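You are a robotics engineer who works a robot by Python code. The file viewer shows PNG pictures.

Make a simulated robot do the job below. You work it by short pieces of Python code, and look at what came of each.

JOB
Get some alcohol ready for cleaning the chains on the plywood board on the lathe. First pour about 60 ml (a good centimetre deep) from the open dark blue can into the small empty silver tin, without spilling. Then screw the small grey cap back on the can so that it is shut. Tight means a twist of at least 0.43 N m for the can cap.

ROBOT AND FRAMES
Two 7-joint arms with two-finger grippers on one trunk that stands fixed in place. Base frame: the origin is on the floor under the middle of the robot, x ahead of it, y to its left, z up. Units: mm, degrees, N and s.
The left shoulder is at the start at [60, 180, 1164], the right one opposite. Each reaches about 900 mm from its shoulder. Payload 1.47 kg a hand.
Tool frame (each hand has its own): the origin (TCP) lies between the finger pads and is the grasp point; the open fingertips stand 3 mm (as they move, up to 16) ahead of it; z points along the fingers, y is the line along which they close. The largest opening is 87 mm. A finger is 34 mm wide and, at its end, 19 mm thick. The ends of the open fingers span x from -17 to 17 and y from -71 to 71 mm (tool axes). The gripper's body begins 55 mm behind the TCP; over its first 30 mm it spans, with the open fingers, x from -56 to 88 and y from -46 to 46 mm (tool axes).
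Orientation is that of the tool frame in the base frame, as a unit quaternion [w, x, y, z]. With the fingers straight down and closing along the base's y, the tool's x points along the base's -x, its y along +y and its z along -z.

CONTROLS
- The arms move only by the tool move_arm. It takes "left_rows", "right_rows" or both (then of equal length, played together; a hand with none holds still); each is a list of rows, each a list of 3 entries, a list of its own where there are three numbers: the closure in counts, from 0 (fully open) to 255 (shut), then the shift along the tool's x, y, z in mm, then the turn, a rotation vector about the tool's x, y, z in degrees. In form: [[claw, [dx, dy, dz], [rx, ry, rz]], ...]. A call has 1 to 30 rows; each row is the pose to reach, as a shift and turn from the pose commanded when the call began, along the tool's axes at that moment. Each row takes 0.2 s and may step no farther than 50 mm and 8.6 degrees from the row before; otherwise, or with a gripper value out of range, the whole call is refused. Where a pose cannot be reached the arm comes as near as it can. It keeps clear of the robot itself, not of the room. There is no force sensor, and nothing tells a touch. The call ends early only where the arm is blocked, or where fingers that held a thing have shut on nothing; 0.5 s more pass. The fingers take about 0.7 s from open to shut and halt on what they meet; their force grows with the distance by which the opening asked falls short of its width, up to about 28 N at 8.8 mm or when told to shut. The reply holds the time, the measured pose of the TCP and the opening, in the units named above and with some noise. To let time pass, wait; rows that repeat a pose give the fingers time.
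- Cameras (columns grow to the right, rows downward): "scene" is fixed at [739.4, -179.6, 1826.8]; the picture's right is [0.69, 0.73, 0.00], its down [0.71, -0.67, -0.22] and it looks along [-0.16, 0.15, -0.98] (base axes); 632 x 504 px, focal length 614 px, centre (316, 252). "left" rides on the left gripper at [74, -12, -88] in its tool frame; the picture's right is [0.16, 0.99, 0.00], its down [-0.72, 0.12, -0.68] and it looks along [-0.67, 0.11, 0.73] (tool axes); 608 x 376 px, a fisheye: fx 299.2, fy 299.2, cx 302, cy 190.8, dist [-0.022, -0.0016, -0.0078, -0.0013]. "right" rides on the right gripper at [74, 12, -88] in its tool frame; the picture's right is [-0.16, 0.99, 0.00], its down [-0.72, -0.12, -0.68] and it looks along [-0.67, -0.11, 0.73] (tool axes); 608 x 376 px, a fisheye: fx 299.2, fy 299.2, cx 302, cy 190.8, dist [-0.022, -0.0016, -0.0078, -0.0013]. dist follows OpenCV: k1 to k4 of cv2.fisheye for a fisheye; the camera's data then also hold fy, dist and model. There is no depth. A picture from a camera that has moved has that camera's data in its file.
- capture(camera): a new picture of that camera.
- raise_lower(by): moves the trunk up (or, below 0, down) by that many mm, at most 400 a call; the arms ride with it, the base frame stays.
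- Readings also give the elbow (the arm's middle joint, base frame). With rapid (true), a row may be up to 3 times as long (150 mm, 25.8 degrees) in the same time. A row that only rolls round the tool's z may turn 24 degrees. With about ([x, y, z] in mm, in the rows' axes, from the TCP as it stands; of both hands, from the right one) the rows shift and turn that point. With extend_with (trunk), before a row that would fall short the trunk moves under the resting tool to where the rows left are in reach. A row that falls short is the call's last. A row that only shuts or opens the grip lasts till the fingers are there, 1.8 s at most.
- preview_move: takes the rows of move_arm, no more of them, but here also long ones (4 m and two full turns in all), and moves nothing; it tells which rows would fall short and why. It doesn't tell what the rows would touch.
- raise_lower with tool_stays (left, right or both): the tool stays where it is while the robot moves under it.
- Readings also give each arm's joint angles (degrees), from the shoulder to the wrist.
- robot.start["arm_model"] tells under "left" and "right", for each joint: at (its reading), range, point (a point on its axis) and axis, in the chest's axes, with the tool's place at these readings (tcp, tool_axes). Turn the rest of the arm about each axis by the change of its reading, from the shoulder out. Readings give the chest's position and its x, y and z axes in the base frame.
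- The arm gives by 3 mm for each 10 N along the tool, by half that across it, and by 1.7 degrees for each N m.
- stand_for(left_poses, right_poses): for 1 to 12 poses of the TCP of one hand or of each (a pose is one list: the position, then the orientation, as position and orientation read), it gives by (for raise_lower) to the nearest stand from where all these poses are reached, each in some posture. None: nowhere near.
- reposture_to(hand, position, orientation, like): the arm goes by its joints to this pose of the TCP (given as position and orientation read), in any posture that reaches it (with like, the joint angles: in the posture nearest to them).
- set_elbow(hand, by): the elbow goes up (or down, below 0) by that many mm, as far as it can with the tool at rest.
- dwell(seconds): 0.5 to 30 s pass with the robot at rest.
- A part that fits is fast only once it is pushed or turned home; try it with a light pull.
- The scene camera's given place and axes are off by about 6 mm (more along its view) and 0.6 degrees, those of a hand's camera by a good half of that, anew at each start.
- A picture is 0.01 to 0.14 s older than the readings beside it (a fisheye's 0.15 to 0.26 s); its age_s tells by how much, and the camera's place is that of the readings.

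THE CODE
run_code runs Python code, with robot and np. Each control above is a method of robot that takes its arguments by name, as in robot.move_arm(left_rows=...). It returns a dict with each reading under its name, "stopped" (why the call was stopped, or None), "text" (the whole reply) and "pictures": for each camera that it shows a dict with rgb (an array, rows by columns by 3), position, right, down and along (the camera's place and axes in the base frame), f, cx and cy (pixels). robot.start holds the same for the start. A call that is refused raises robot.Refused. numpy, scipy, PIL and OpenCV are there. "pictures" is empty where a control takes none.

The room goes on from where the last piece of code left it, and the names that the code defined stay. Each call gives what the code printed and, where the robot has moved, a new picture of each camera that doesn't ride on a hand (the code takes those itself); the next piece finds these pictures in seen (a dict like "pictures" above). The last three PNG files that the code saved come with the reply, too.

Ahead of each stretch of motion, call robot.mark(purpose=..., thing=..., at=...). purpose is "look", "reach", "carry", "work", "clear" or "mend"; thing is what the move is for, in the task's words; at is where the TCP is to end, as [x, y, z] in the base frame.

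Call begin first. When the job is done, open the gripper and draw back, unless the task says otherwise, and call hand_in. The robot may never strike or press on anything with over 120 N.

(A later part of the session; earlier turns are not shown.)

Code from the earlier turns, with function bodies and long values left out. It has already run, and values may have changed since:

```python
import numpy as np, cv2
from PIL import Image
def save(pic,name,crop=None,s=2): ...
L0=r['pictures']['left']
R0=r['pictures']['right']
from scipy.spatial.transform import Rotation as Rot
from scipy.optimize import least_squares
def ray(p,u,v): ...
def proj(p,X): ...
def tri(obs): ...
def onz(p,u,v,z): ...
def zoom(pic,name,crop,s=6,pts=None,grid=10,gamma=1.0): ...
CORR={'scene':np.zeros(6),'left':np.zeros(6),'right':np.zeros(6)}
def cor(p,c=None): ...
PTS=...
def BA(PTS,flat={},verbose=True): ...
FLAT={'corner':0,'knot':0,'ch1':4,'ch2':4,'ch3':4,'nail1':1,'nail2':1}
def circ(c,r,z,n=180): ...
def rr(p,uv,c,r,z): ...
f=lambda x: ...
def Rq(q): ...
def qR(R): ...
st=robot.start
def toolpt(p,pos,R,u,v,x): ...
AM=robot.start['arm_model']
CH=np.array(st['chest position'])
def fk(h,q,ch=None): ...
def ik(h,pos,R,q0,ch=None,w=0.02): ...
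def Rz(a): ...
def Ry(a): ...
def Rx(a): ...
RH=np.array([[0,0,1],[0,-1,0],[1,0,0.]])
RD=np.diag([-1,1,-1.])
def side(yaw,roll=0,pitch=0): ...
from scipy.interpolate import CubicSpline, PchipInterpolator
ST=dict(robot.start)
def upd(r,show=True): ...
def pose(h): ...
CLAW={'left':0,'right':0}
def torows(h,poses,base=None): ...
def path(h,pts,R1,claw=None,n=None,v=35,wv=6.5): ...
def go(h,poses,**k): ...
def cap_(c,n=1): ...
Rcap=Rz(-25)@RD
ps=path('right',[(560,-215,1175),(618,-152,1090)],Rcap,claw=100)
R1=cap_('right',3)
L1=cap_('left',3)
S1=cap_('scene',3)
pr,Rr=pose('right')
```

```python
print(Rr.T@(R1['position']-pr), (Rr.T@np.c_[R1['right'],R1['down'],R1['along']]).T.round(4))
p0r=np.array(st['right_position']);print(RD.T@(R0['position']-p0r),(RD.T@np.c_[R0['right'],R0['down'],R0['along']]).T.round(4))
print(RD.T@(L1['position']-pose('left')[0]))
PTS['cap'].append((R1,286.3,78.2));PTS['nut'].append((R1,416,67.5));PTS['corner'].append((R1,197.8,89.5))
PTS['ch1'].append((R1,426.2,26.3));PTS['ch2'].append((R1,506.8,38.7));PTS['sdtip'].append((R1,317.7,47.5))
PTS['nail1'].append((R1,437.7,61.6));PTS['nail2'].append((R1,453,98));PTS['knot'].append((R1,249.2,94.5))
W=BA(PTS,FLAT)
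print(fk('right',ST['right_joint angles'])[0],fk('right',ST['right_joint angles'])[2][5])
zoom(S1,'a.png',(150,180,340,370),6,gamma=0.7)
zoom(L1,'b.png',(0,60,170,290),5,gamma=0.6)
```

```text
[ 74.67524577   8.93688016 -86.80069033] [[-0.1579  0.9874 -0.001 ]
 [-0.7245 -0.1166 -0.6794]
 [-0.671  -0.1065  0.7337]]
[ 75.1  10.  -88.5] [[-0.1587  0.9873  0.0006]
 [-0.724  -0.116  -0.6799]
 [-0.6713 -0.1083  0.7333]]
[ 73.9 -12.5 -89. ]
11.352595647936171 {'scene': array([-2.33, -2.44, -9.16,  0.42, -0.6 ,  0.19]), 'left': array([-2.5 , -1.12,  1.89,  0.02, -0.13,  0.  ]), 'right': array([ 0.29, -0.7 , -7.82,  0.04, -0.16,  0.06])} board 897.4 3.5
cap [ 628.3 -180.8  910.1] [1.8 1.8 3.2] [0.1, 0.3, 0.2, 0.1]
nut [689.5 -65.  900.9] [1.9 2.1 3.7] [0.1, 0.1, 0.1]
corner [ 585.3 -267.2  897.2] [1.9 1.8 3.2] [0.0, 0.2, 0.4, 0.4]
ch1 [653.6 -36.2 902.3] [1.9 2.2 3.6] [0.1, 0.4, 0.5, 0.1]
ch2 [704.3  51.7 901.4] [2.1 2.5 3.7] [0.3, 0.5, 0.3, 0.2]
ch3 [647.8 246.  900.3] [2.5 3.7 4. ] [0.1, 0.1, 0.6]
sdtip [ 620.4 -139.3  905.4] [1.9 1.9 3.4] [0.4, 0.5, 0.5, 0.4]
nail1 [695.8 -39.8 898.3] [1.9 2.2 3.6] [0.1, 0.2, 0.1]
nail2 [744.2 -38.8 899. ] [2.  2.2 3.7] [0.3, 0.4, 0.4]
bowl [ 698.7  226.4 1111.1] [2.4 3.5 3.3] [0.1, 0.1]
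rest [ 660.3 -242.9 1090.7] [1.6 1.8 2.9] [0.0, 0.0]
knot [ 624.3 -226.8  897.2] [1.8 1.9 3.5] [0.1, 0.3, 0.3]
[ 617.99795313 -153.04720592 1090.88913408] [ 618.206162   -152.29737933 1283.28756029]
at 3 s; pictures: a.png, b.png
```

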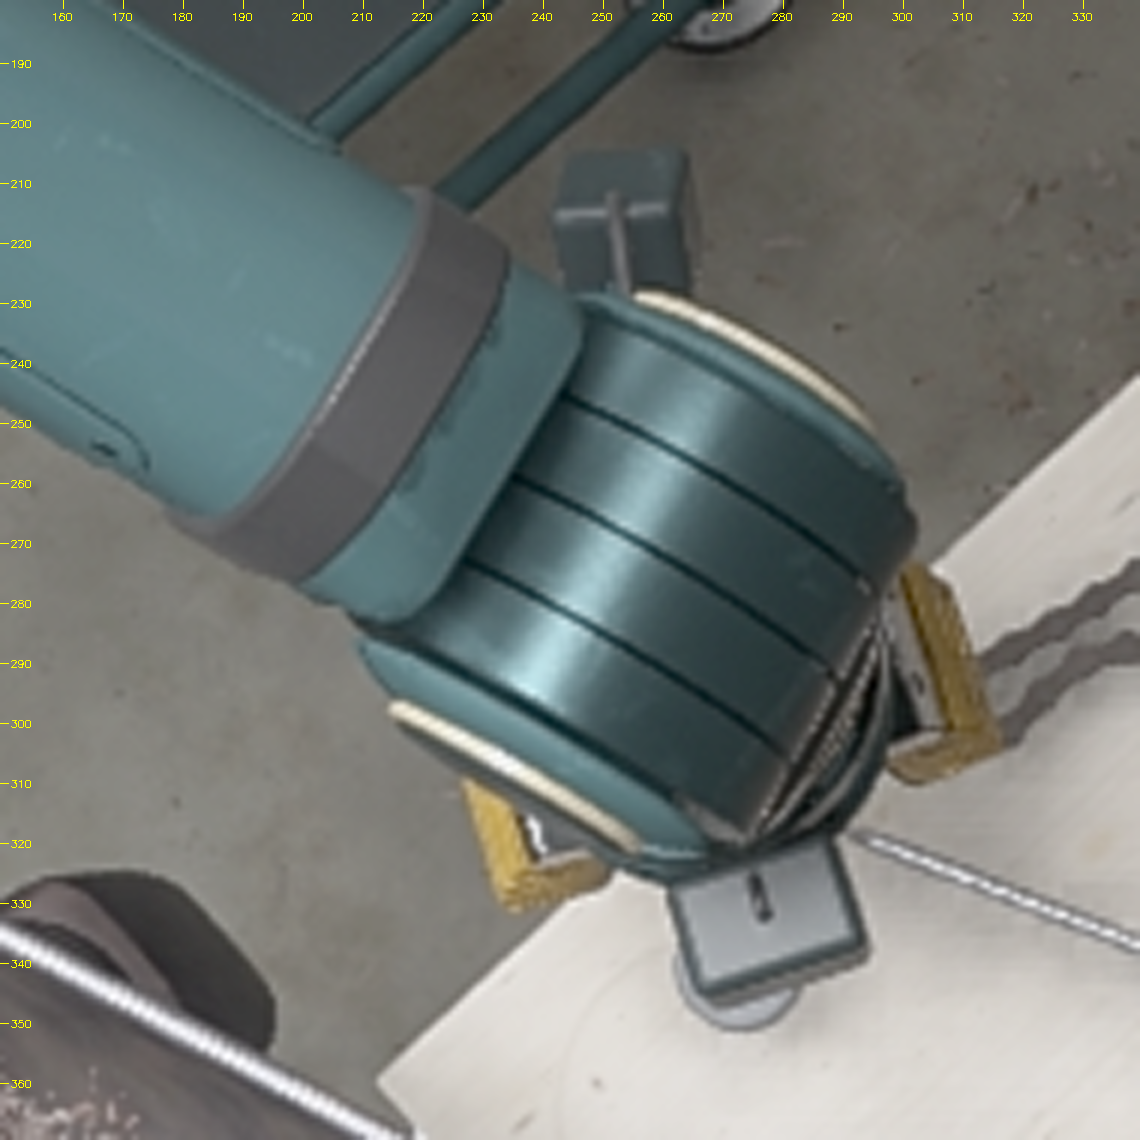

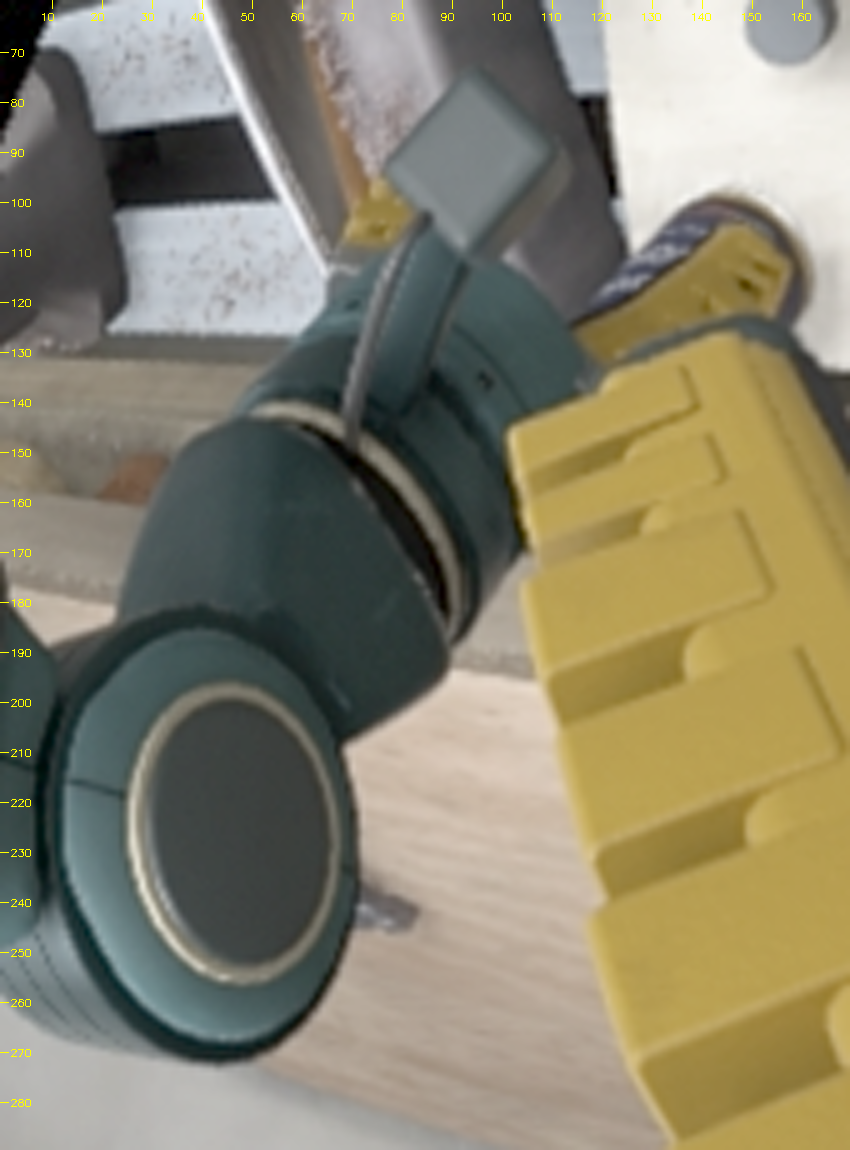

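```python
def two(p,name,c1,c2,s=5):
    zoom(p,'t1.png',c1,s,gamma=0.7);zoom(p,'t2.png',c2,s,gamma=0.7)
    Image.fromarray(np.hstack([np.array(Image.open('t1.png')),np.array(Image.open('t2.png'))])).save(name)
    import os;os.remove('t1.png');os.remove('t2.png')
two(L0,'a.png',(95,115,225,355),(395,115,525,355))
two(R0,'b.png',(105,115,235,355),(385,115,515,355))
for i in range(4):
    p=robot.capture(camera='right')['pictures']['right'];print(p['position'],p['along'])
```

```text
[ 555.1 -111.5 1176.8] [ 0.5613 -0.3848 -0.7327]
[ 555.1 -111.5 1176.8] [ 0.5613 -0.3848 -0.7327]
[ 555.1 -111.5 1176.8] [ 0.5613 -0.3848 -0.7327]
[ 555.1 -111.5 1176.8] [ 0.5613 -0.3848 -0.7327]
at 3 s; pictures: a.png, b.png
```

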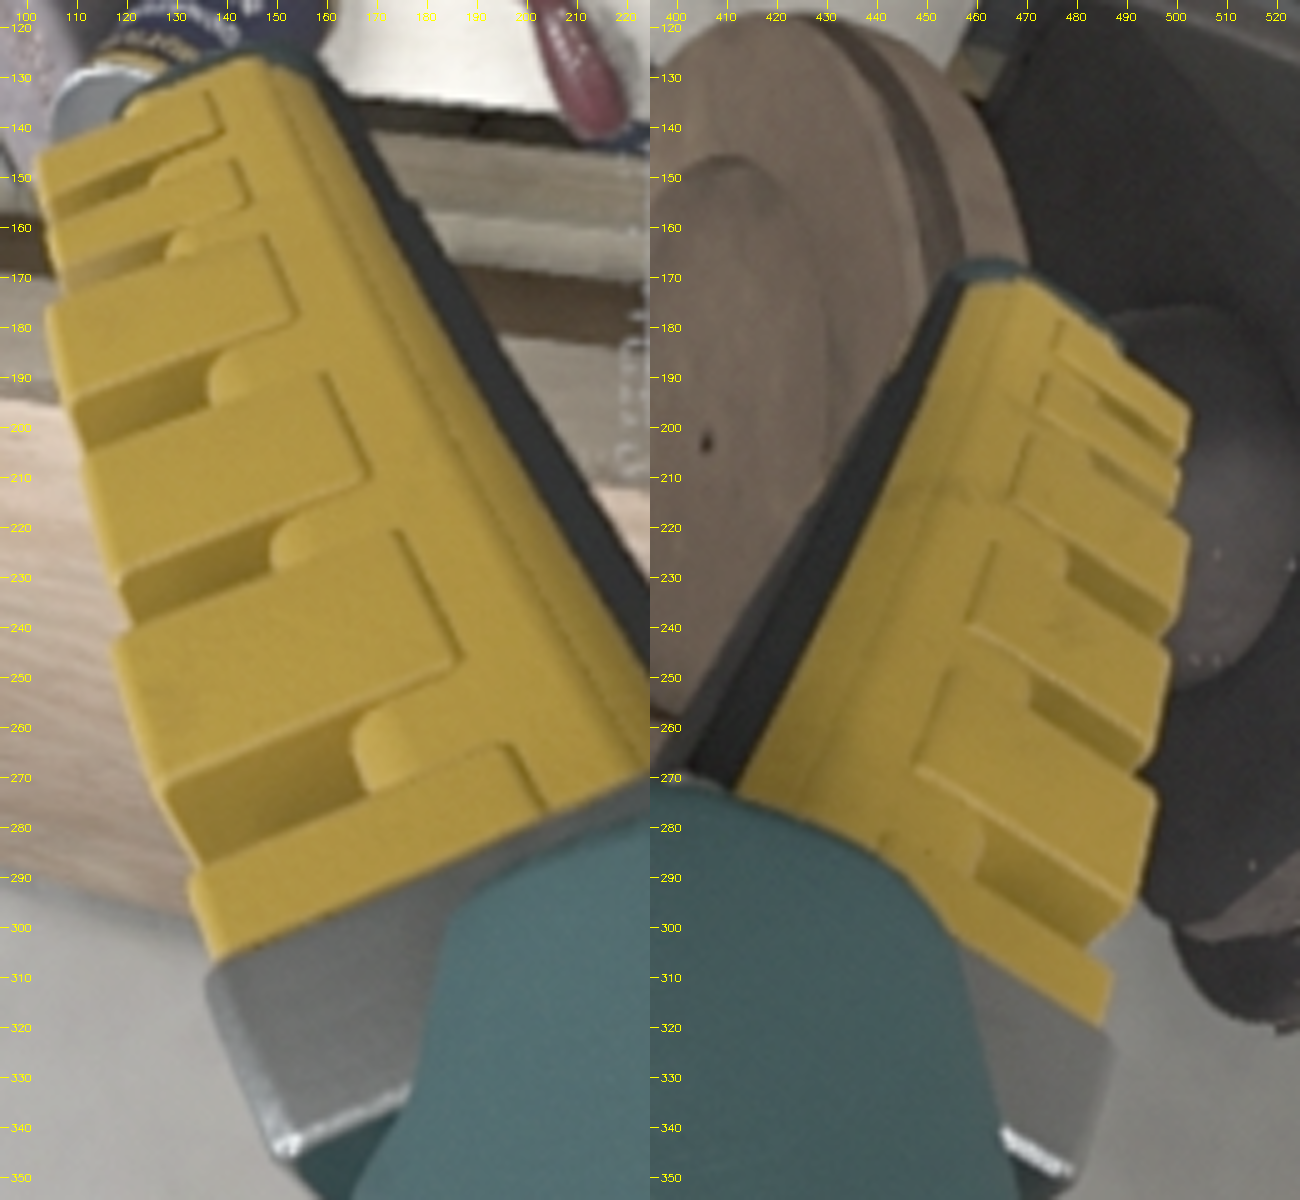

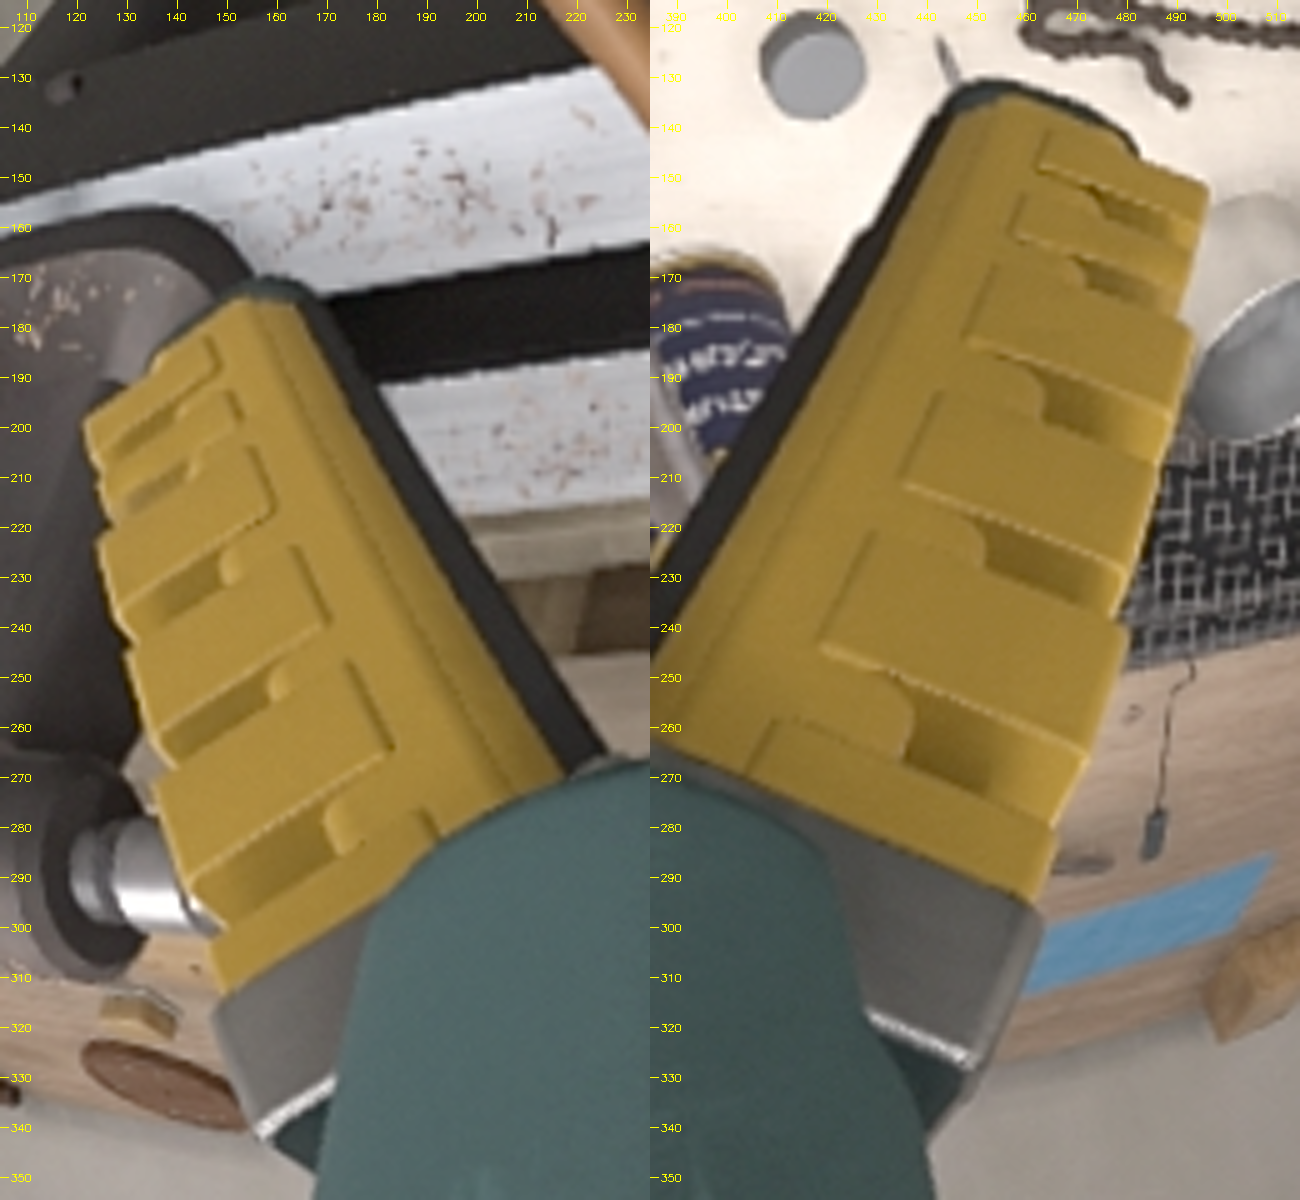

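```python
FF={'A':[(101.9,145.9),(502.5,196.5),(121.3,198.5),(496.5,151.7)],
'B':[(127.1,272.9),(491.3,295.5),(142.5,291.5),(472.1,265.9)],
'C':[(184.9,246.5),(448.1,267.7),(181.7,264.5),(419.5,244.1)],
'D':[(152.1,343.5),(477.3,348.1),(157.1,340.7),(447.5,326.1)],
'E':[(103.7,176.5),(502.3,222.1),(124.1,223.5),(493.3,181.1)],
'F':[(137.5,306.9),(484.9,319.9),(149.7,313.9),(461.1,295.3)]}
def nomcam(h):
    s=1 if h=='left' else -1
    B=np.array([[.159*s,.9873,0],[-.724,.1163*s,-.68],[-.6712,.108*s,.7333]]).T
    U,_,Vt=np.linalg.svd(B);B=U@Vt
    p=dict(L0);p['position']=np.array([74,-12*s,-88.]);p['right'],p['down'],p['along']=B.T;p['cam']=h;return p
NC={h:nomcam(h) for h in('left','right')}
def fres(cl,cr,X):
    r=[]
    a=cor(NC['left'],cl);b=cor(NC['right'],cr)
    for (k,o),x in zip(FF.items(),X):
        xx=np.array([x*[1,-1,1],x])
        r+=list((proj(a,xx)-o[:2]).ravel()/.8)+list((proj(b,xx)-o[2:]).ravel()/.8)
        if k!='D': r.append((x[0]-17)/.6)
    return r
def f(x):
    return np.r_[fres(x[:6],x[6:12],x[12:].reshape(-1,3)),x[:12]/np.tile([2.5,2.5,5,.3,.3,.3],2)]
X0=[[17,71,-16],[17,46,-55],[17,30,-50],[17,35,-70],[17,65,-30],[17,40,-67]]
s=least_squares(f,np.r_[np.zeros(12),np.ravel(X0)])
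print(s.cost,s.x[:12].round(2).reshape(2,6),s.x[12:].reshape(-1,3).round(1),np.sqrt(np.diag(np.linalg.inv(s.jac.T@s.jac)))[:12].round(2),sep='\n')
FC=s.x.copy()
```

```text
9.535635292932971
[[-3.07  0.8   5.02  0.06  0.01  0.08]
 [-0.5  -0.43 -3.68 -0.11 -0.17  0.06]]
[[ 17.1  70.7 -17.3]
 [ 17.1  42.4 -58.2]
 [ 16.8  31.3 -49.1]
 [ 17.5  32.6 -71.8]
 [ 17.1  61.7 -31.2]
 [ 17.   37.6 -65. ]]
[0.4  1.76 3.34 0.25 0.17 0.09 0.33 1.79 3.69 0.26 0.17 0.09]
at 3 s; pictures: none, as the robot has not moved
```

```python
L0['tcp']=(np.array(st['left_position']),RD);R0['tcp']=(np.array(st['right_position']),RD)
MIX=0.5
def cor(p,c=None):
    c=CORR[p['cam']] if c is None else c
    B=np.c_[p['right'],p['down'],p['along']];o=np.array(p['position'],float)
    if 'tcp' in p:
        n=NC[p['cam']];t,R=p['tcp']
        o=(1-MIX)*o+MIX*(t+R@n['position']);B=(1-MIX)*B+MIX*(R@np.c_[n['right'],n['down'],n['along']])
    q={k:v for k,v in p.items() if k!='tcp'};q['position']=o+B@c[:3]
    q['right'],q['down'],q['along']=(B@Rot.from_rotvec(np.radians(c[3:])).as_matrix()).T
    return q
def BA(PTS,flat={},verbose=True):
    names=list(PTS);cams=['scene','left','right'];n_=len(names)
    x0=np.r_[np.concatenate([CORR[c] for c in cams]),np.concatenate([tri(PTS[n])[0] for n in names]),FC[12:],895]
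    def f(x):
        C={c:x[6*i:6*i+6] for i,c in enumerate(cams)};r=[]
        r+=list(C['scene']/np.array([4,4,9,.45,.45,.45]))
        for c in cams[1:]: r+=list(C[c]/np.array([2.5,2.5,5,.3,.3,.3]))
        XF=x[18+3*n_:-1].reshape(-1,3);r+=fres(C['left'],C['right'],XF);r.append((XF[0,1]-71)/.5)
        cache={}
        for i,n in enumerate(names):
            X=x[18+3*i:21+3*i]
            for p,u,v in PTS[n]:
                if id(p) not in cache: cache[id(p)]=cor(p,C[p['cam']])
                r+=list((proj(cache[id(p)],X)[0]-[u,v])/0.6)
            if n in flat: r.append((X[2]-x[-1]-flat[n])/1.5)
        return np.array(r)
    s=least_squares(f,x0,loss='soft_l1')
    for i,c in enumerate(cams): CORR[c]=s.x[6*i:6*i+6]
    sd=np.sqrt(np.diag(np.linalg.pinv(s.jac.T@s.jac)))
    out={n:s.x[18+3*i:21+3*i] for i,n in enumerate(names)};out['zb']=s.x[-1]
    print(s.cost,{c:CORR[c].round(2) for c in cams},'board',s.x[-1].round(1),sd[-1].round(1))
    for i,n in enumerate(names):
        if verbose or i==0: print(n,out[n].round(1),sd[18+3*i:21+3*i].round(1),[np.linalg.norm(proj(cor(p),out[n])[0]-[u,v]).round(1).item() for p,u,v in PTS[n]])
    return out
for MIX in (0,1,0.5):
    W=BA(PTS,FLAT,MIX==0.5)
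```

```text
18.29261560141762 {'scene': array([-1.45, -1.25, -8.46,  0.36, -0.65,  0.3 ]), 'left': array([-2.74,  0.17,  4.9 ,  0.29, -0.23,  0.12]), 'right': array([-0.46, -0.85, -3.9 ,  0.26, -0.19,  0.06])} board 893.2 3.2
cap [ 629.1 -182.3  906.6] [0.9 0.7 3.2] [0.1, 0.4, 0.2, 0.2]
15.64887072061384 {'scene': array([-1.5 , -1.57, -8.2 ,  0.27, -0.49,  0.3 ]), 'left': array([-2.91,  0.09,  4.79, -0.16, -0.14,  0.07]), 'right': array([-0.32, -0.84, -4.04, -0.06, -0.26,  0.1 ])} board 895.5 3.1
cap [ 631.9 -181.1  908.5] [0.8 0.7 3.1] [0.0, 0.4, 0.1, 0.2]
16.34794141643888 {'scene': array([-1.51, -1.42, -8.31,  0.31, -0.57,  0.3 ]), 'left': array([-2.82,  0.13,  4.83,  0.06, -0.19,  0.09]), 'right': array([-0.4 , -0.85, -3.99,  0.09, -0.22,  0.08])} board 894.5 3.1
cap [ 630.5 -181.7  907.6] [0.8 0.7 3.2] [0.1, 0.4, 0.1, 0.2]
nut [692.2 -65.9 897.8] [1.1 0.8 3.5] [0.2, 0.0, 0.1]
corner [ 587.4 -268.   894.8] [0.9 0.9 3. ] [0.1, 0.2, 0.3, 0.3]
ch1 [656.3 -36.9 899.1] [1.  0.8 3.2] [0.1, 0.4, 0.6, 0.2]
ch2 [707.2  51.  898.3] [1.1 1.1 3.2] [0.3, 0.6, 0.4, 0.3]
ch3 [650.9 245.7 897.4] [1.5 1.7 3.5] [0.2, 0.2, 0.7]
sdtip [ 622.8 -140.2  902.7] [0.9 0.7 3.4] [0.4, 0.5, 0.7, 0.4]
nail1 [698.5 -40.6 895.3] [1.1 0.8 3.3] [0.1, 0.2, 0.1]
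nail2 [747.1 -39.8 895.9] [1.2 0.8 3.3] [0.4, 0.3, 0.4]
bowl [ 701.6  225.9 1109. ] [1.8 1.7 3.4] [0.1, 0.1]
rest [ 662.4 -243.7 1088.6] [1.1 1.2 3.1] [0.1, 0.1]
knot [ 626.5 -227.9  894.4] [0.9 1.  3.3] [0.1, 0.3, 0.2]
at 3 s; pictures: none, as the robot has not moved
```

```python
MIX=0.7;W=BA(PTS,FLAT,False)
ps=path('right',[(626,-170,1010),(631,-181.3,945)],Rcap,claw=112,v=30)
go('right',ps)
R2=cap_('right',3);L2=cap_('left',3)
q=proj(cor(R2),np.r_[circ(W['cap'],16.3,W['cap'][2]),[W[k] for k in('corner','knot','sdtip','nut','nail1','nail2')]])
print(q[-6:])
zoom(R2,'r.png',(0,0,608,376),2,pts=q,grid=50);save(L2,'l.png')
```

```text
15.906116323722266 {'scene': array([-1.5 , -1.48, -8.26,  0.29, -0.54,  0.3 ]), 'left': array([-2.85,  0.11,  4.82, -0.03, -0.17,  0.08]), 'right': array([-0.37, -0.84, -4.  ,  0.03, -0.23,  0.09])} board 894.9 3.1
cap [ 631.1 -181.5  908. ] [0.8 0.7 3.1] [0.1, 0.4, 0.1, 0.2]
time_s: 4.6
left_position: [525.3, 60.9, 1293.7]
left_orientation: [0.0, 0.0, 1.0, 0.0]
left_grip_width: 86.7
left_joint angles: [-25.0, 24.0, 0.7, 81.8, -18.4, 83.5, 29.3]
left_elbow: [228.3, 217.5, 1487.8]
right_position: [631.0, -182.2, 944.1]
right_orientation: [0.001, 0.216, 0.976, 0.001]
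right_grip_width: 51.3
right_joint angles: [-1.8, 52.4, -4.8, 84.1, -22.9, 45.4, 40.3]
right_elbow: [369.0, -241.3, 1345.8]
right joints allow a turn about the tool's z of: [180.0, -240.0]
trunk travel left (down, up): [-163.0, 67.0]
chest position: [29.9, -1.0, 1164.3]
chest axes: [[1.0, 0.0, 0.0001], [0.0, 1.0, 0.0], [-0.0001, 0.0, 1.0]]
[[148.69410178 145.07099982]
 [236.05715656 154.66254312]
 [370.40921415  74.75872902]
 [517.50753716 115.85529682]
 [543.63714906 107.0062119 ]
 [547.61567678 157.66126074]]
at 5 s; pictures: scene, r.png, l.png
```

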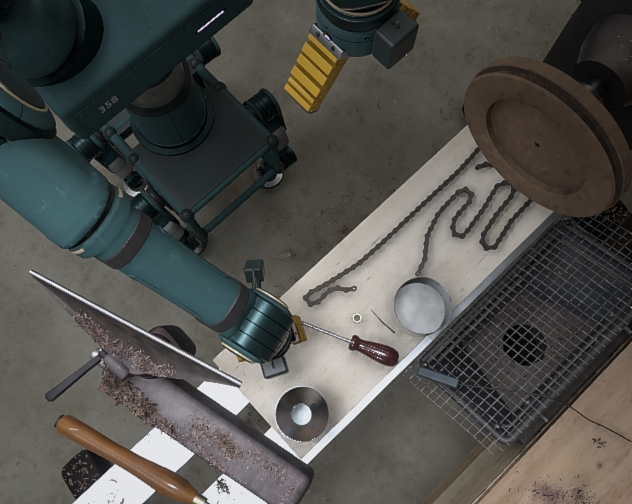

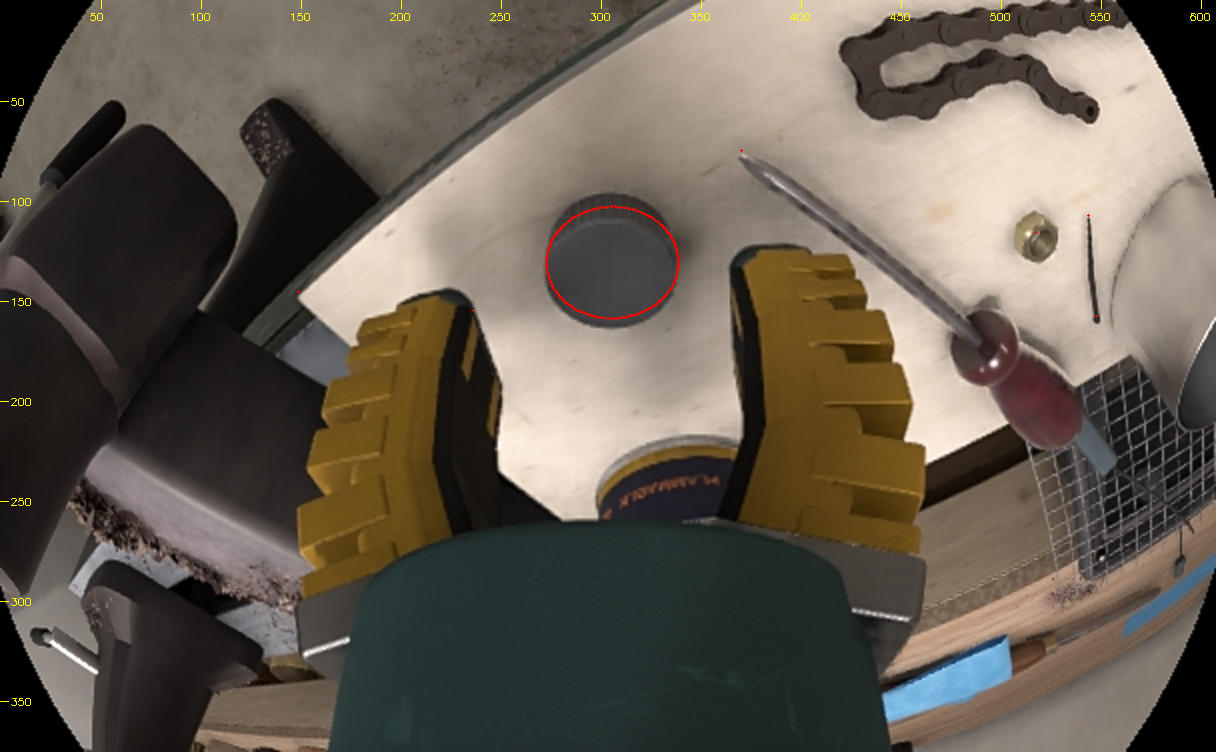

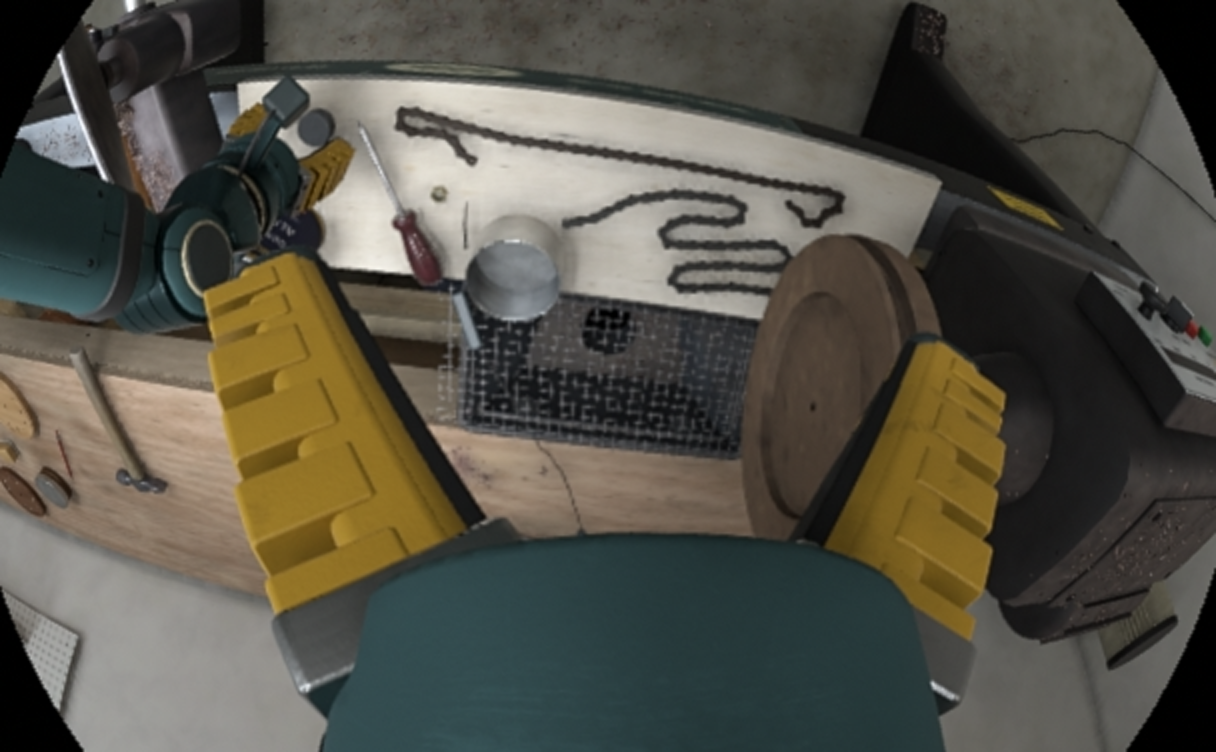

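```python
zoom(R2,'a.png',(255,60,395,180),8,gamma=0.5)
zoom(R2,'b.png',(480,30,608,180),6,gamma=0.8)
zoom(R2,'c.png',(130,110,260,230),7,gamma=0.6)
pr,Rr=pose('right');print(Rr.T@(R2['position']-pr))
```

```text
[ 73.89736758  10.20518137 -87.88841413]
at 5 s; pictures: a.png, b.png, c.png
```

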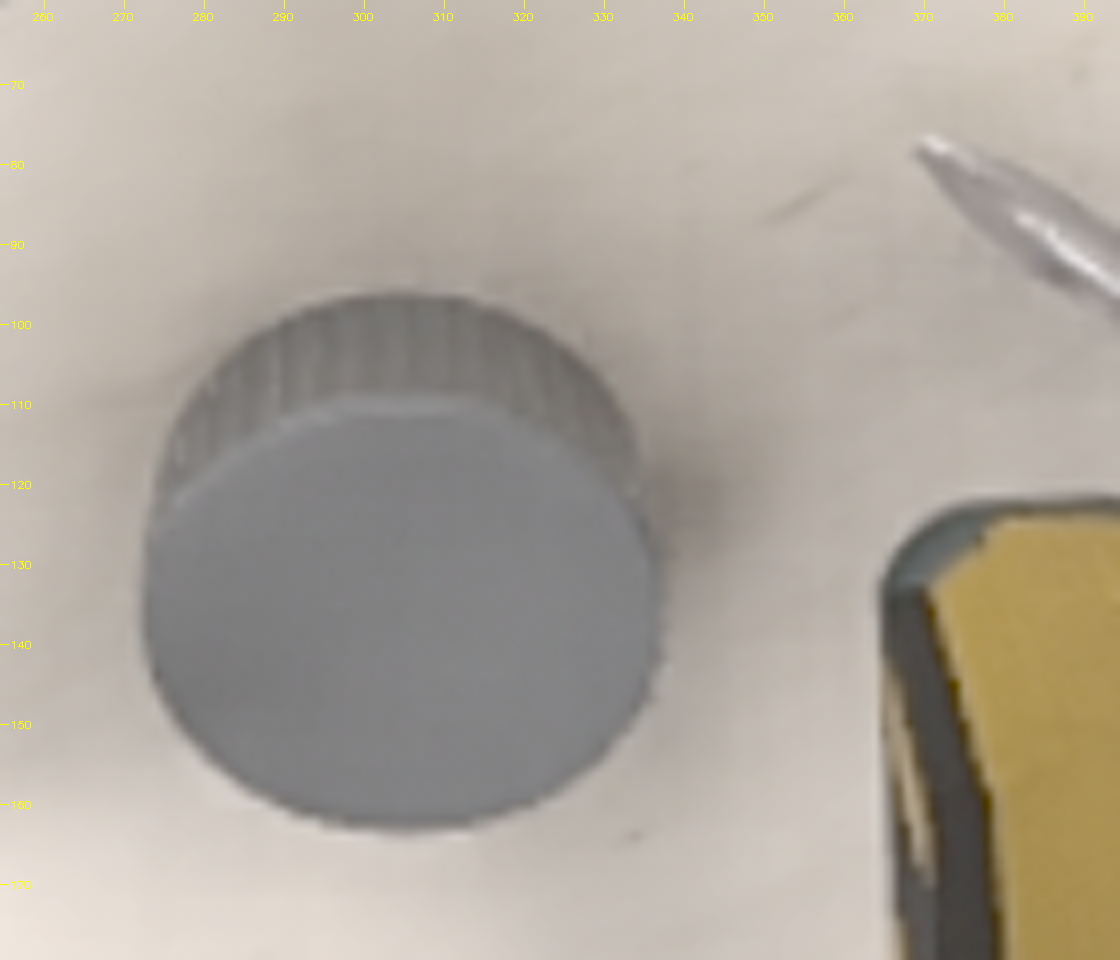

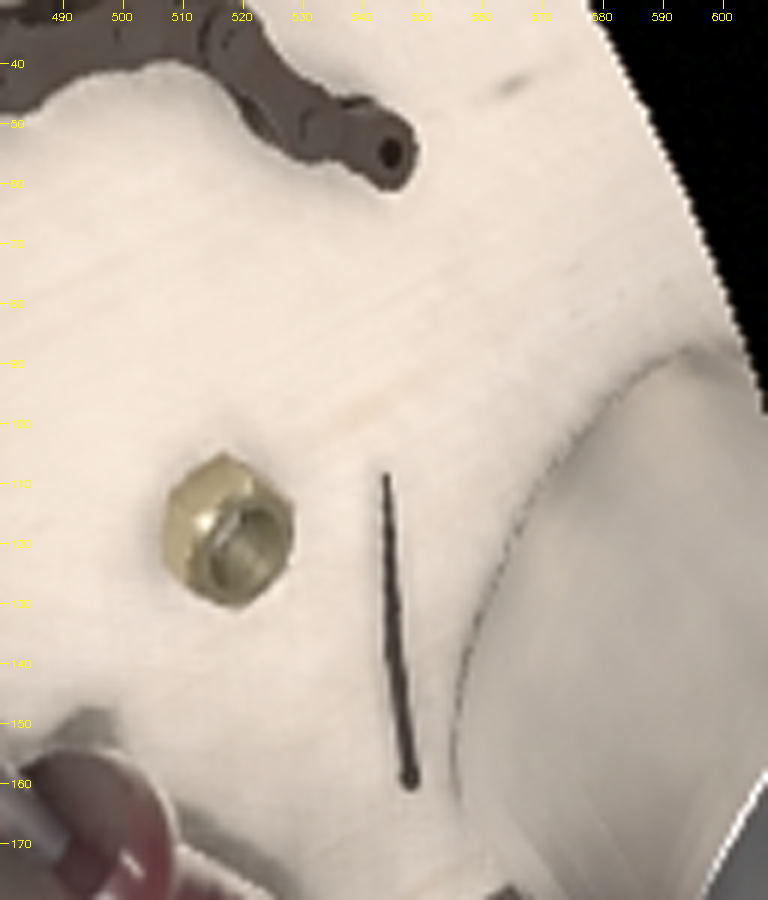

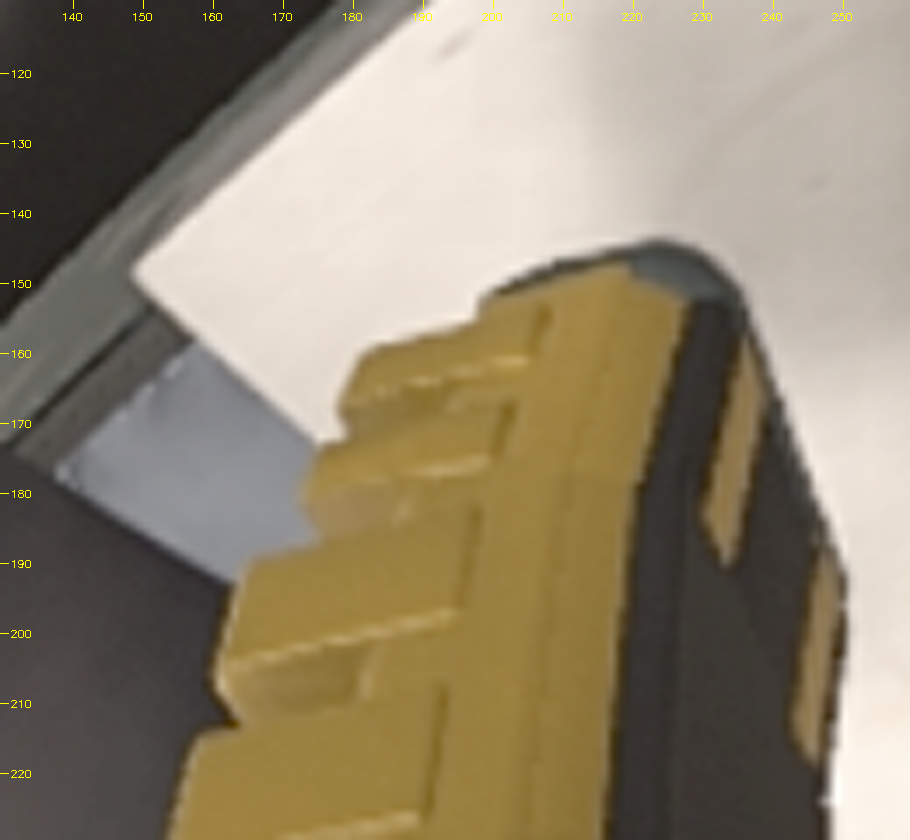

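```python
PTS['cap'].append((R2,304.8,137.2));PTS['nut'].append((R2,517.7,118));PTS['corner'].append((R2,148.2,148.5))
PTS['sdtip'].append((R2,369,77));PTS['nail1'].append((R2,543.8,108.4));PTS['nail2'].append((R2,547.8,160))
for MIX in (0,1,0.7): W=BA(PTS,FLAT,MIX==0.7)
top=[(272.2,135),(337.3,136),(305,163.4),(305,108.6),(281,154),(328,155),(283,117),(326,116)]
bot=[(305,96),(290,99.3),(320,99.7),(279,109),(331,109.5)]
for z in (W['cap'][2]-2,W['cap'][2],W['cap'][2]+2):
    s=least_squares(lambda x:np.r_[rr(R2,top,x[:2],x[2],z),rr(R2,bot,x[:2],x[2],x[3])],[631,-181,16,895]);print(z,s.x.round(1),s.fun.round(1))
c=cor(NC['right'])
for uv in [(235,152),(224,144),(365,133),(378,122),(371,172),(226,190)]:
    print(uv,[toolpt(c,np.zeros(3),np.eye(3),*uv,x) for x in(14,12,10)])
print([toolpt(c,np.zeros(3),np.eye(3),250.5,193,x) for x in(-14,-12,-10)])
```

```text
30.717579072578594 {'scene': array([-3.38, -1.74, -8.46,  0.33, -0.56,  0.17]), 'left': array([-2.72,  0.03,  2.71, -0.05, -0.37,  0.04]), 'right': array([-0.56, -1.49, -6.24, -0.4 , -0.08,  0.08])} board 898.9 3.0
cap [ 629.8 -182.4  913.2] [1.1 0.8 2.9] [0.1, 1.0, 0.2, 1.0, 0.5]
21.387944988438903 {'scene': array([-1.8 , -1.64, -8.8 ,  0.23, -0.5 ,  0.32]), 'left': array([-2.83, -0.06,  4.39, -0.24, -0.23,  0.04]), 'right': array([-0.2 , -1.14, -4.44, -0.26, -0.32,  0.09])} board 896.5 2.8
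cap [ 632.  -182.   910.8] [0.8 0.6 2.8] [0.2, 0.9, 0.1, 0.8, 0.6]
22.67250503363072 {'scene': array([-2.23, -1.65, -8.58,  0.26, -0.52,  0.27]), 'left': array([-2.76, -0.01,  4.05, -0.18, -0.29,  0.04]), 'right': array([-0.31, -1.21, -4.8 , -0.3 , -0.25,  0.09])} board 897.2 2.8
cap [ 631.4 -182.2  911.5] [0.8 0.6 2.9] [0.2, 0.9, 0.1, 0.8, 0.6]
nut [692.9 -66.6 900.5] [1.  0.7 2.8] [0.2, 0.0, 0.1, 0.1]
corner [ 588.8 -268.1  898. ] [0.7 0.8 2.8] [0.2, 0.3, 0.2, 1.0, 0.4]
ch1 [657.  -37.7 901.8] [1.  0.8 3. ] [0.1, 0.4, 0.6, 0.1]
ch2 [707.8  49.9 900.9] [1.1 1.  3. ] [0.2, 0.7, 0.0, 0.4]
ch3 [651.8 244.  900.1] [1.5 1.5 3.2] [0.1, 0.2, 0.7]
sdtip [ 623.8 -140.9  904.5] [0.9 0.6 3. ] [0.3, 0.6, 0.9, 0.3, 0.4]
nail1 [699.2 -41.3 897.6] [1.  0.7 2.8] [0.0, 0.3, 0.1, 0.1]
nail2 [747.7 -40.7 898.9] [1.1 0.8 2.8] [0.4, 0.3, 0.1, 0.3]
bowl [ 701.9  224.9 1110.4] [1.8 1.6 3.3] [0.2, 0.2]
rest [ 662.9 -244.1 1090.3] [1.1 1.1 3. ] [0.0, 0.0]
knot [ 627.5 -227.9  896.9] [0.9 0.9 3. ] [0.3, 0.4, 0.4]
909.4727891884874 [ 633.  -183.3   16.1  894.8] [ 0.2  0.   0.2  0.3 -0.2 -0.  -0.2 -0.2  0.   0.1 -0.  -0.1 -0. ]
911.4727891884874 [ 631.9 -182.6   15.8  897. ] [ 0.2  0.   0.1  0.3 -0.2 -0.  -0.2 -0.2  0.   0.1 -0.  -0.1 -0. ]
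913.4727891884874 [ 630.8 -181.9   15.6  899.2] [ 0.2  0.   0.1  0.3 -0.2 -0.  -0.2 -0.2  0.   0.1 -0.  -0.1 -0. ]
(235, 152) [array([ 14. , -26. ,   6.5]), array([ 12. , -27.2,   9.5]), array([ 10. , -28.4,  12.6])]
(224, 144) [array([ 14. , -32.6,  14.1]), array([ 12. , -34. ,  17.4]), array([ 10. , -35.4,  20.7])]
(365, 133) [array([14. , 26.4,  7.4]), array([12. , 26.9, 10.5]), array([10. , 27.3, 13.5])]
(378, 122) [array([14. , 33.2, 14.7]), array([12. , 33.8, 17.9]), array([10. , 34.5, 21.2])]
(371, 172) [array([ 14. ,  24.6, -16.2]), array([ 12. ,  24.9, -13.9]), array([ 10. ,  25.3, -11.5])]
(226, 190) [array([ 14. , -25.2, -16.3]), array([ 12. , -26.4, -13.9]), array([ 10. , -27.6, -11.6])]
[array([-14. , -28. ,  11.8]), array([-12. , -27.2,   9.5]), array([-10. , -26.3,   7.3])]
at 5 s; pictures: none, as the robot has not moved
```

```python
ps=path('right',[(631.8,-182.5,914.5)],Rcap,claw=125,n=4)
ps+= [(255,ps[-1][1],ps[-1][2])]
go('right',ps)
R3=cap_('right',3)
save(R3,'r.png');zoom(R3,'a.png',(220,100,400,240),6,gamma=0.5)
```

```text
time_s: 6.2
left_position: [525.1, 61.1, 1293.7]
left_orientation: [0.0, 0.0, 1.0, 0.0]
left_grip_width: 86.7
left_joint angles: [-25.0, 24.0, 0.7, 81.8, -18.4, 83.5, 29.3]
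left_elbow: [228.3, 217.5, 1487.8]
right_position: [631.5, -182.8, 917.3]
right_orientation: [0.001, 0.216, 0.976, 0.001]
right_grip_width: 24.3
right_joint angles: [-1.2, 55.4, -5.2, 83.1, -23.0, 43.3, 40.3]
right_elbow: [381.4, -235.6, 1330.4]
right joints allow a turn about the tool's z of: [180.0, -240.0]
trunk travel left (down, up): [-163.0, 67.0]
chest position: [29.7, -0.9, 1164.3]
chest axes: [[1.0, 0.0, 0.0003], [0.0, 1.0, -0.0001], [-0.0003, 0.0001, 1.0]]
at 6 s; pictures: scene, r.png, a.png
```

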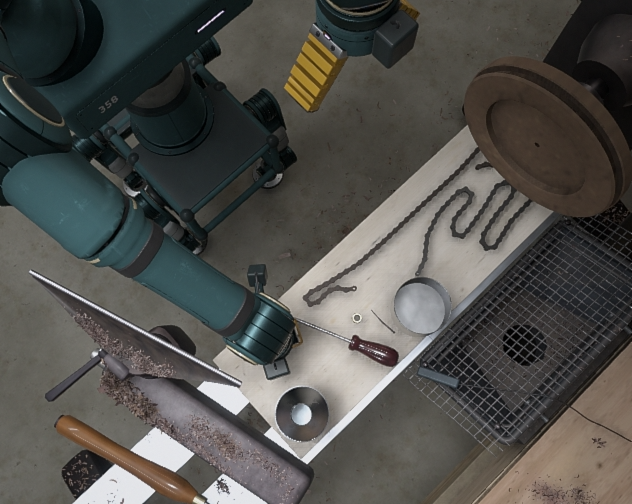

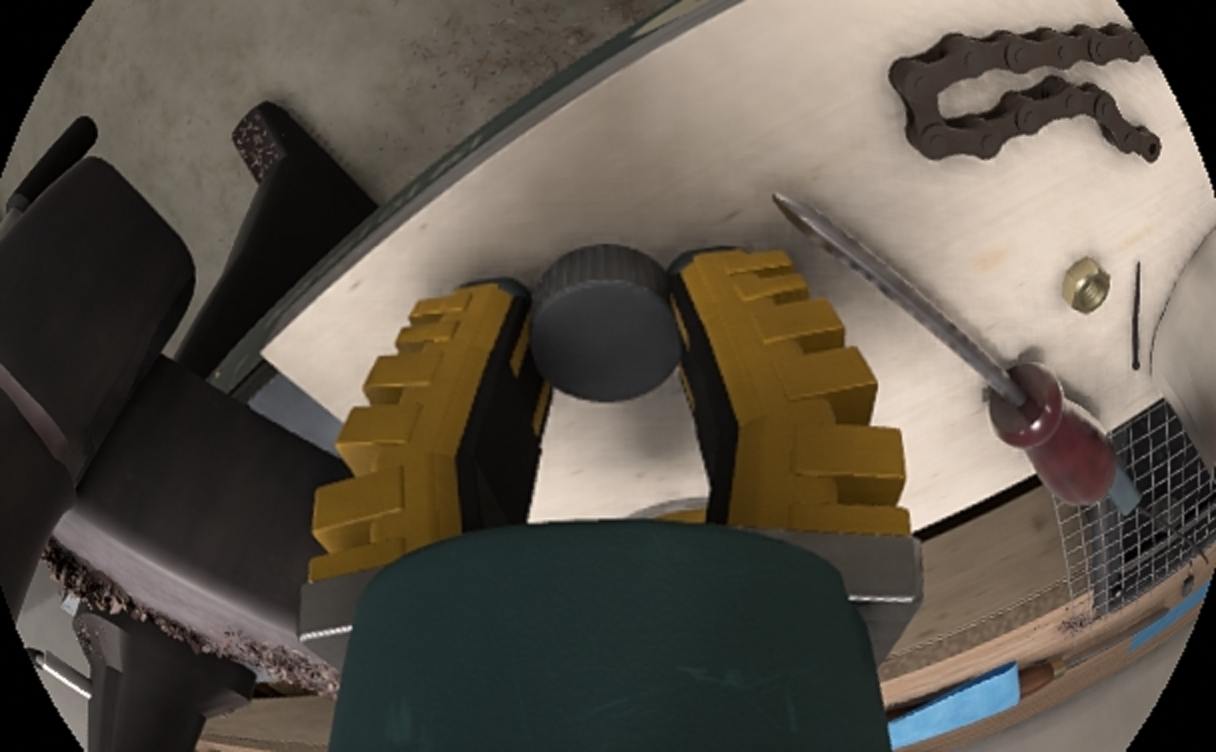

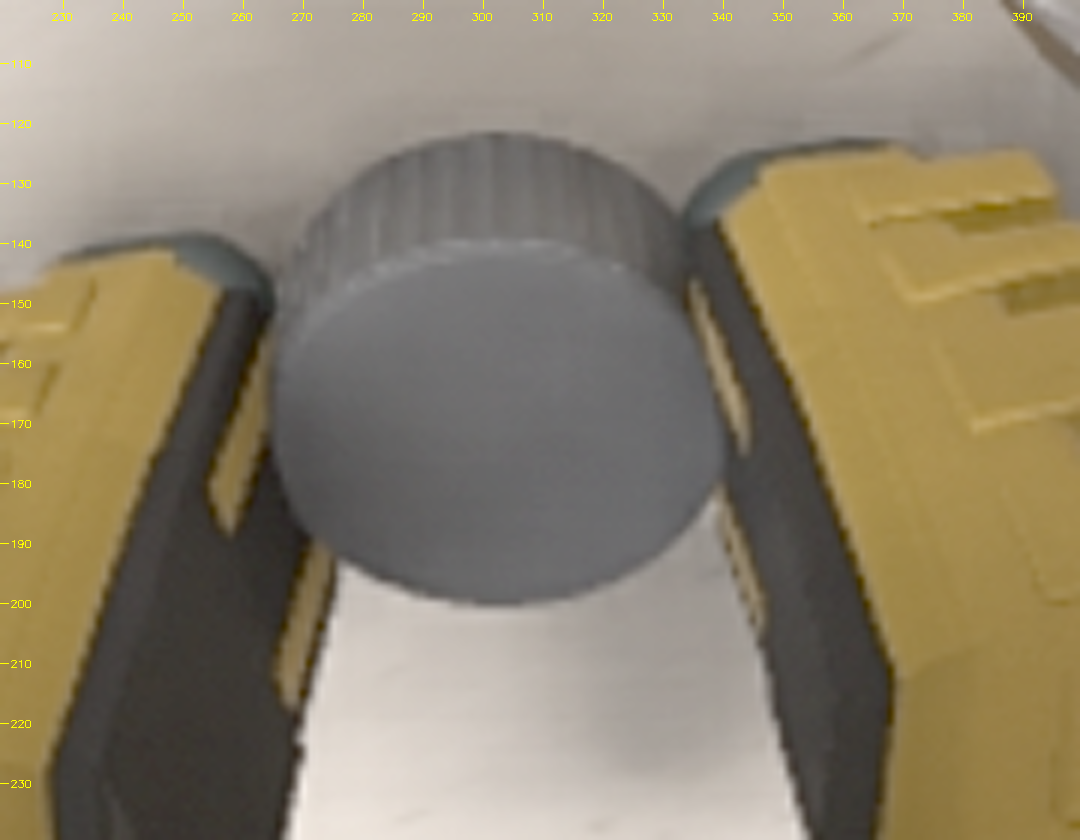

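```python
robot.mark(purpose='carry',thing='small grey cap',at=[640,-160,1155])
ps=path('right',[(631.5,-180,960),(631,-168,1070),(640,-160,1155)],Rcap)
go('right',ps)
R4=cap_('right',6);L4=cap_('left',3);S4=cap_('scene',6)
save(R4,'r.png');zoom(R4,'a.png',(220,100,400,270),6,gamma=0.5);zoom(R4,'b.png',(400,10,540,140),8)
```

```text
time_s: 8.4
left_position: [525.3, 60.9, 1293.6]
left_orientation: [0.0, 0.0, 1.0, 0.0]
left_grip_width: 86.7
left_joint angles: [-25.0, 24.0, 0.7, 81.8, -18.4, 83.5, 29.3]
left_elbow: [228.3, 217.5, 1487.8]
right_position: [641.3, -157.9, 1153.7]
right_orientation: [0.001, 0.216, 0.976, 0.001]
right_grip_width: 24.1
right_joint angles: [-8.9, 39.6, -1.6, 72.6, -19.8, 71.6, 39.6]
right_elbow: [317.8, -228.4, 1419.5]
right joints allow a turn about the tool's z of: [180.0, -230.0]
trunk travel left (down, up): [-163.0, 67.0]
chest position: [29.9, -1.0, 1164.2]
chest axes: [[1.0, 0.0, 0.0001], [0.0, 1.0, 0.0], [-0.0001, 0.0, 1.0]]
at 8 s; pictures: scene, r.png, a.png, b.png
```

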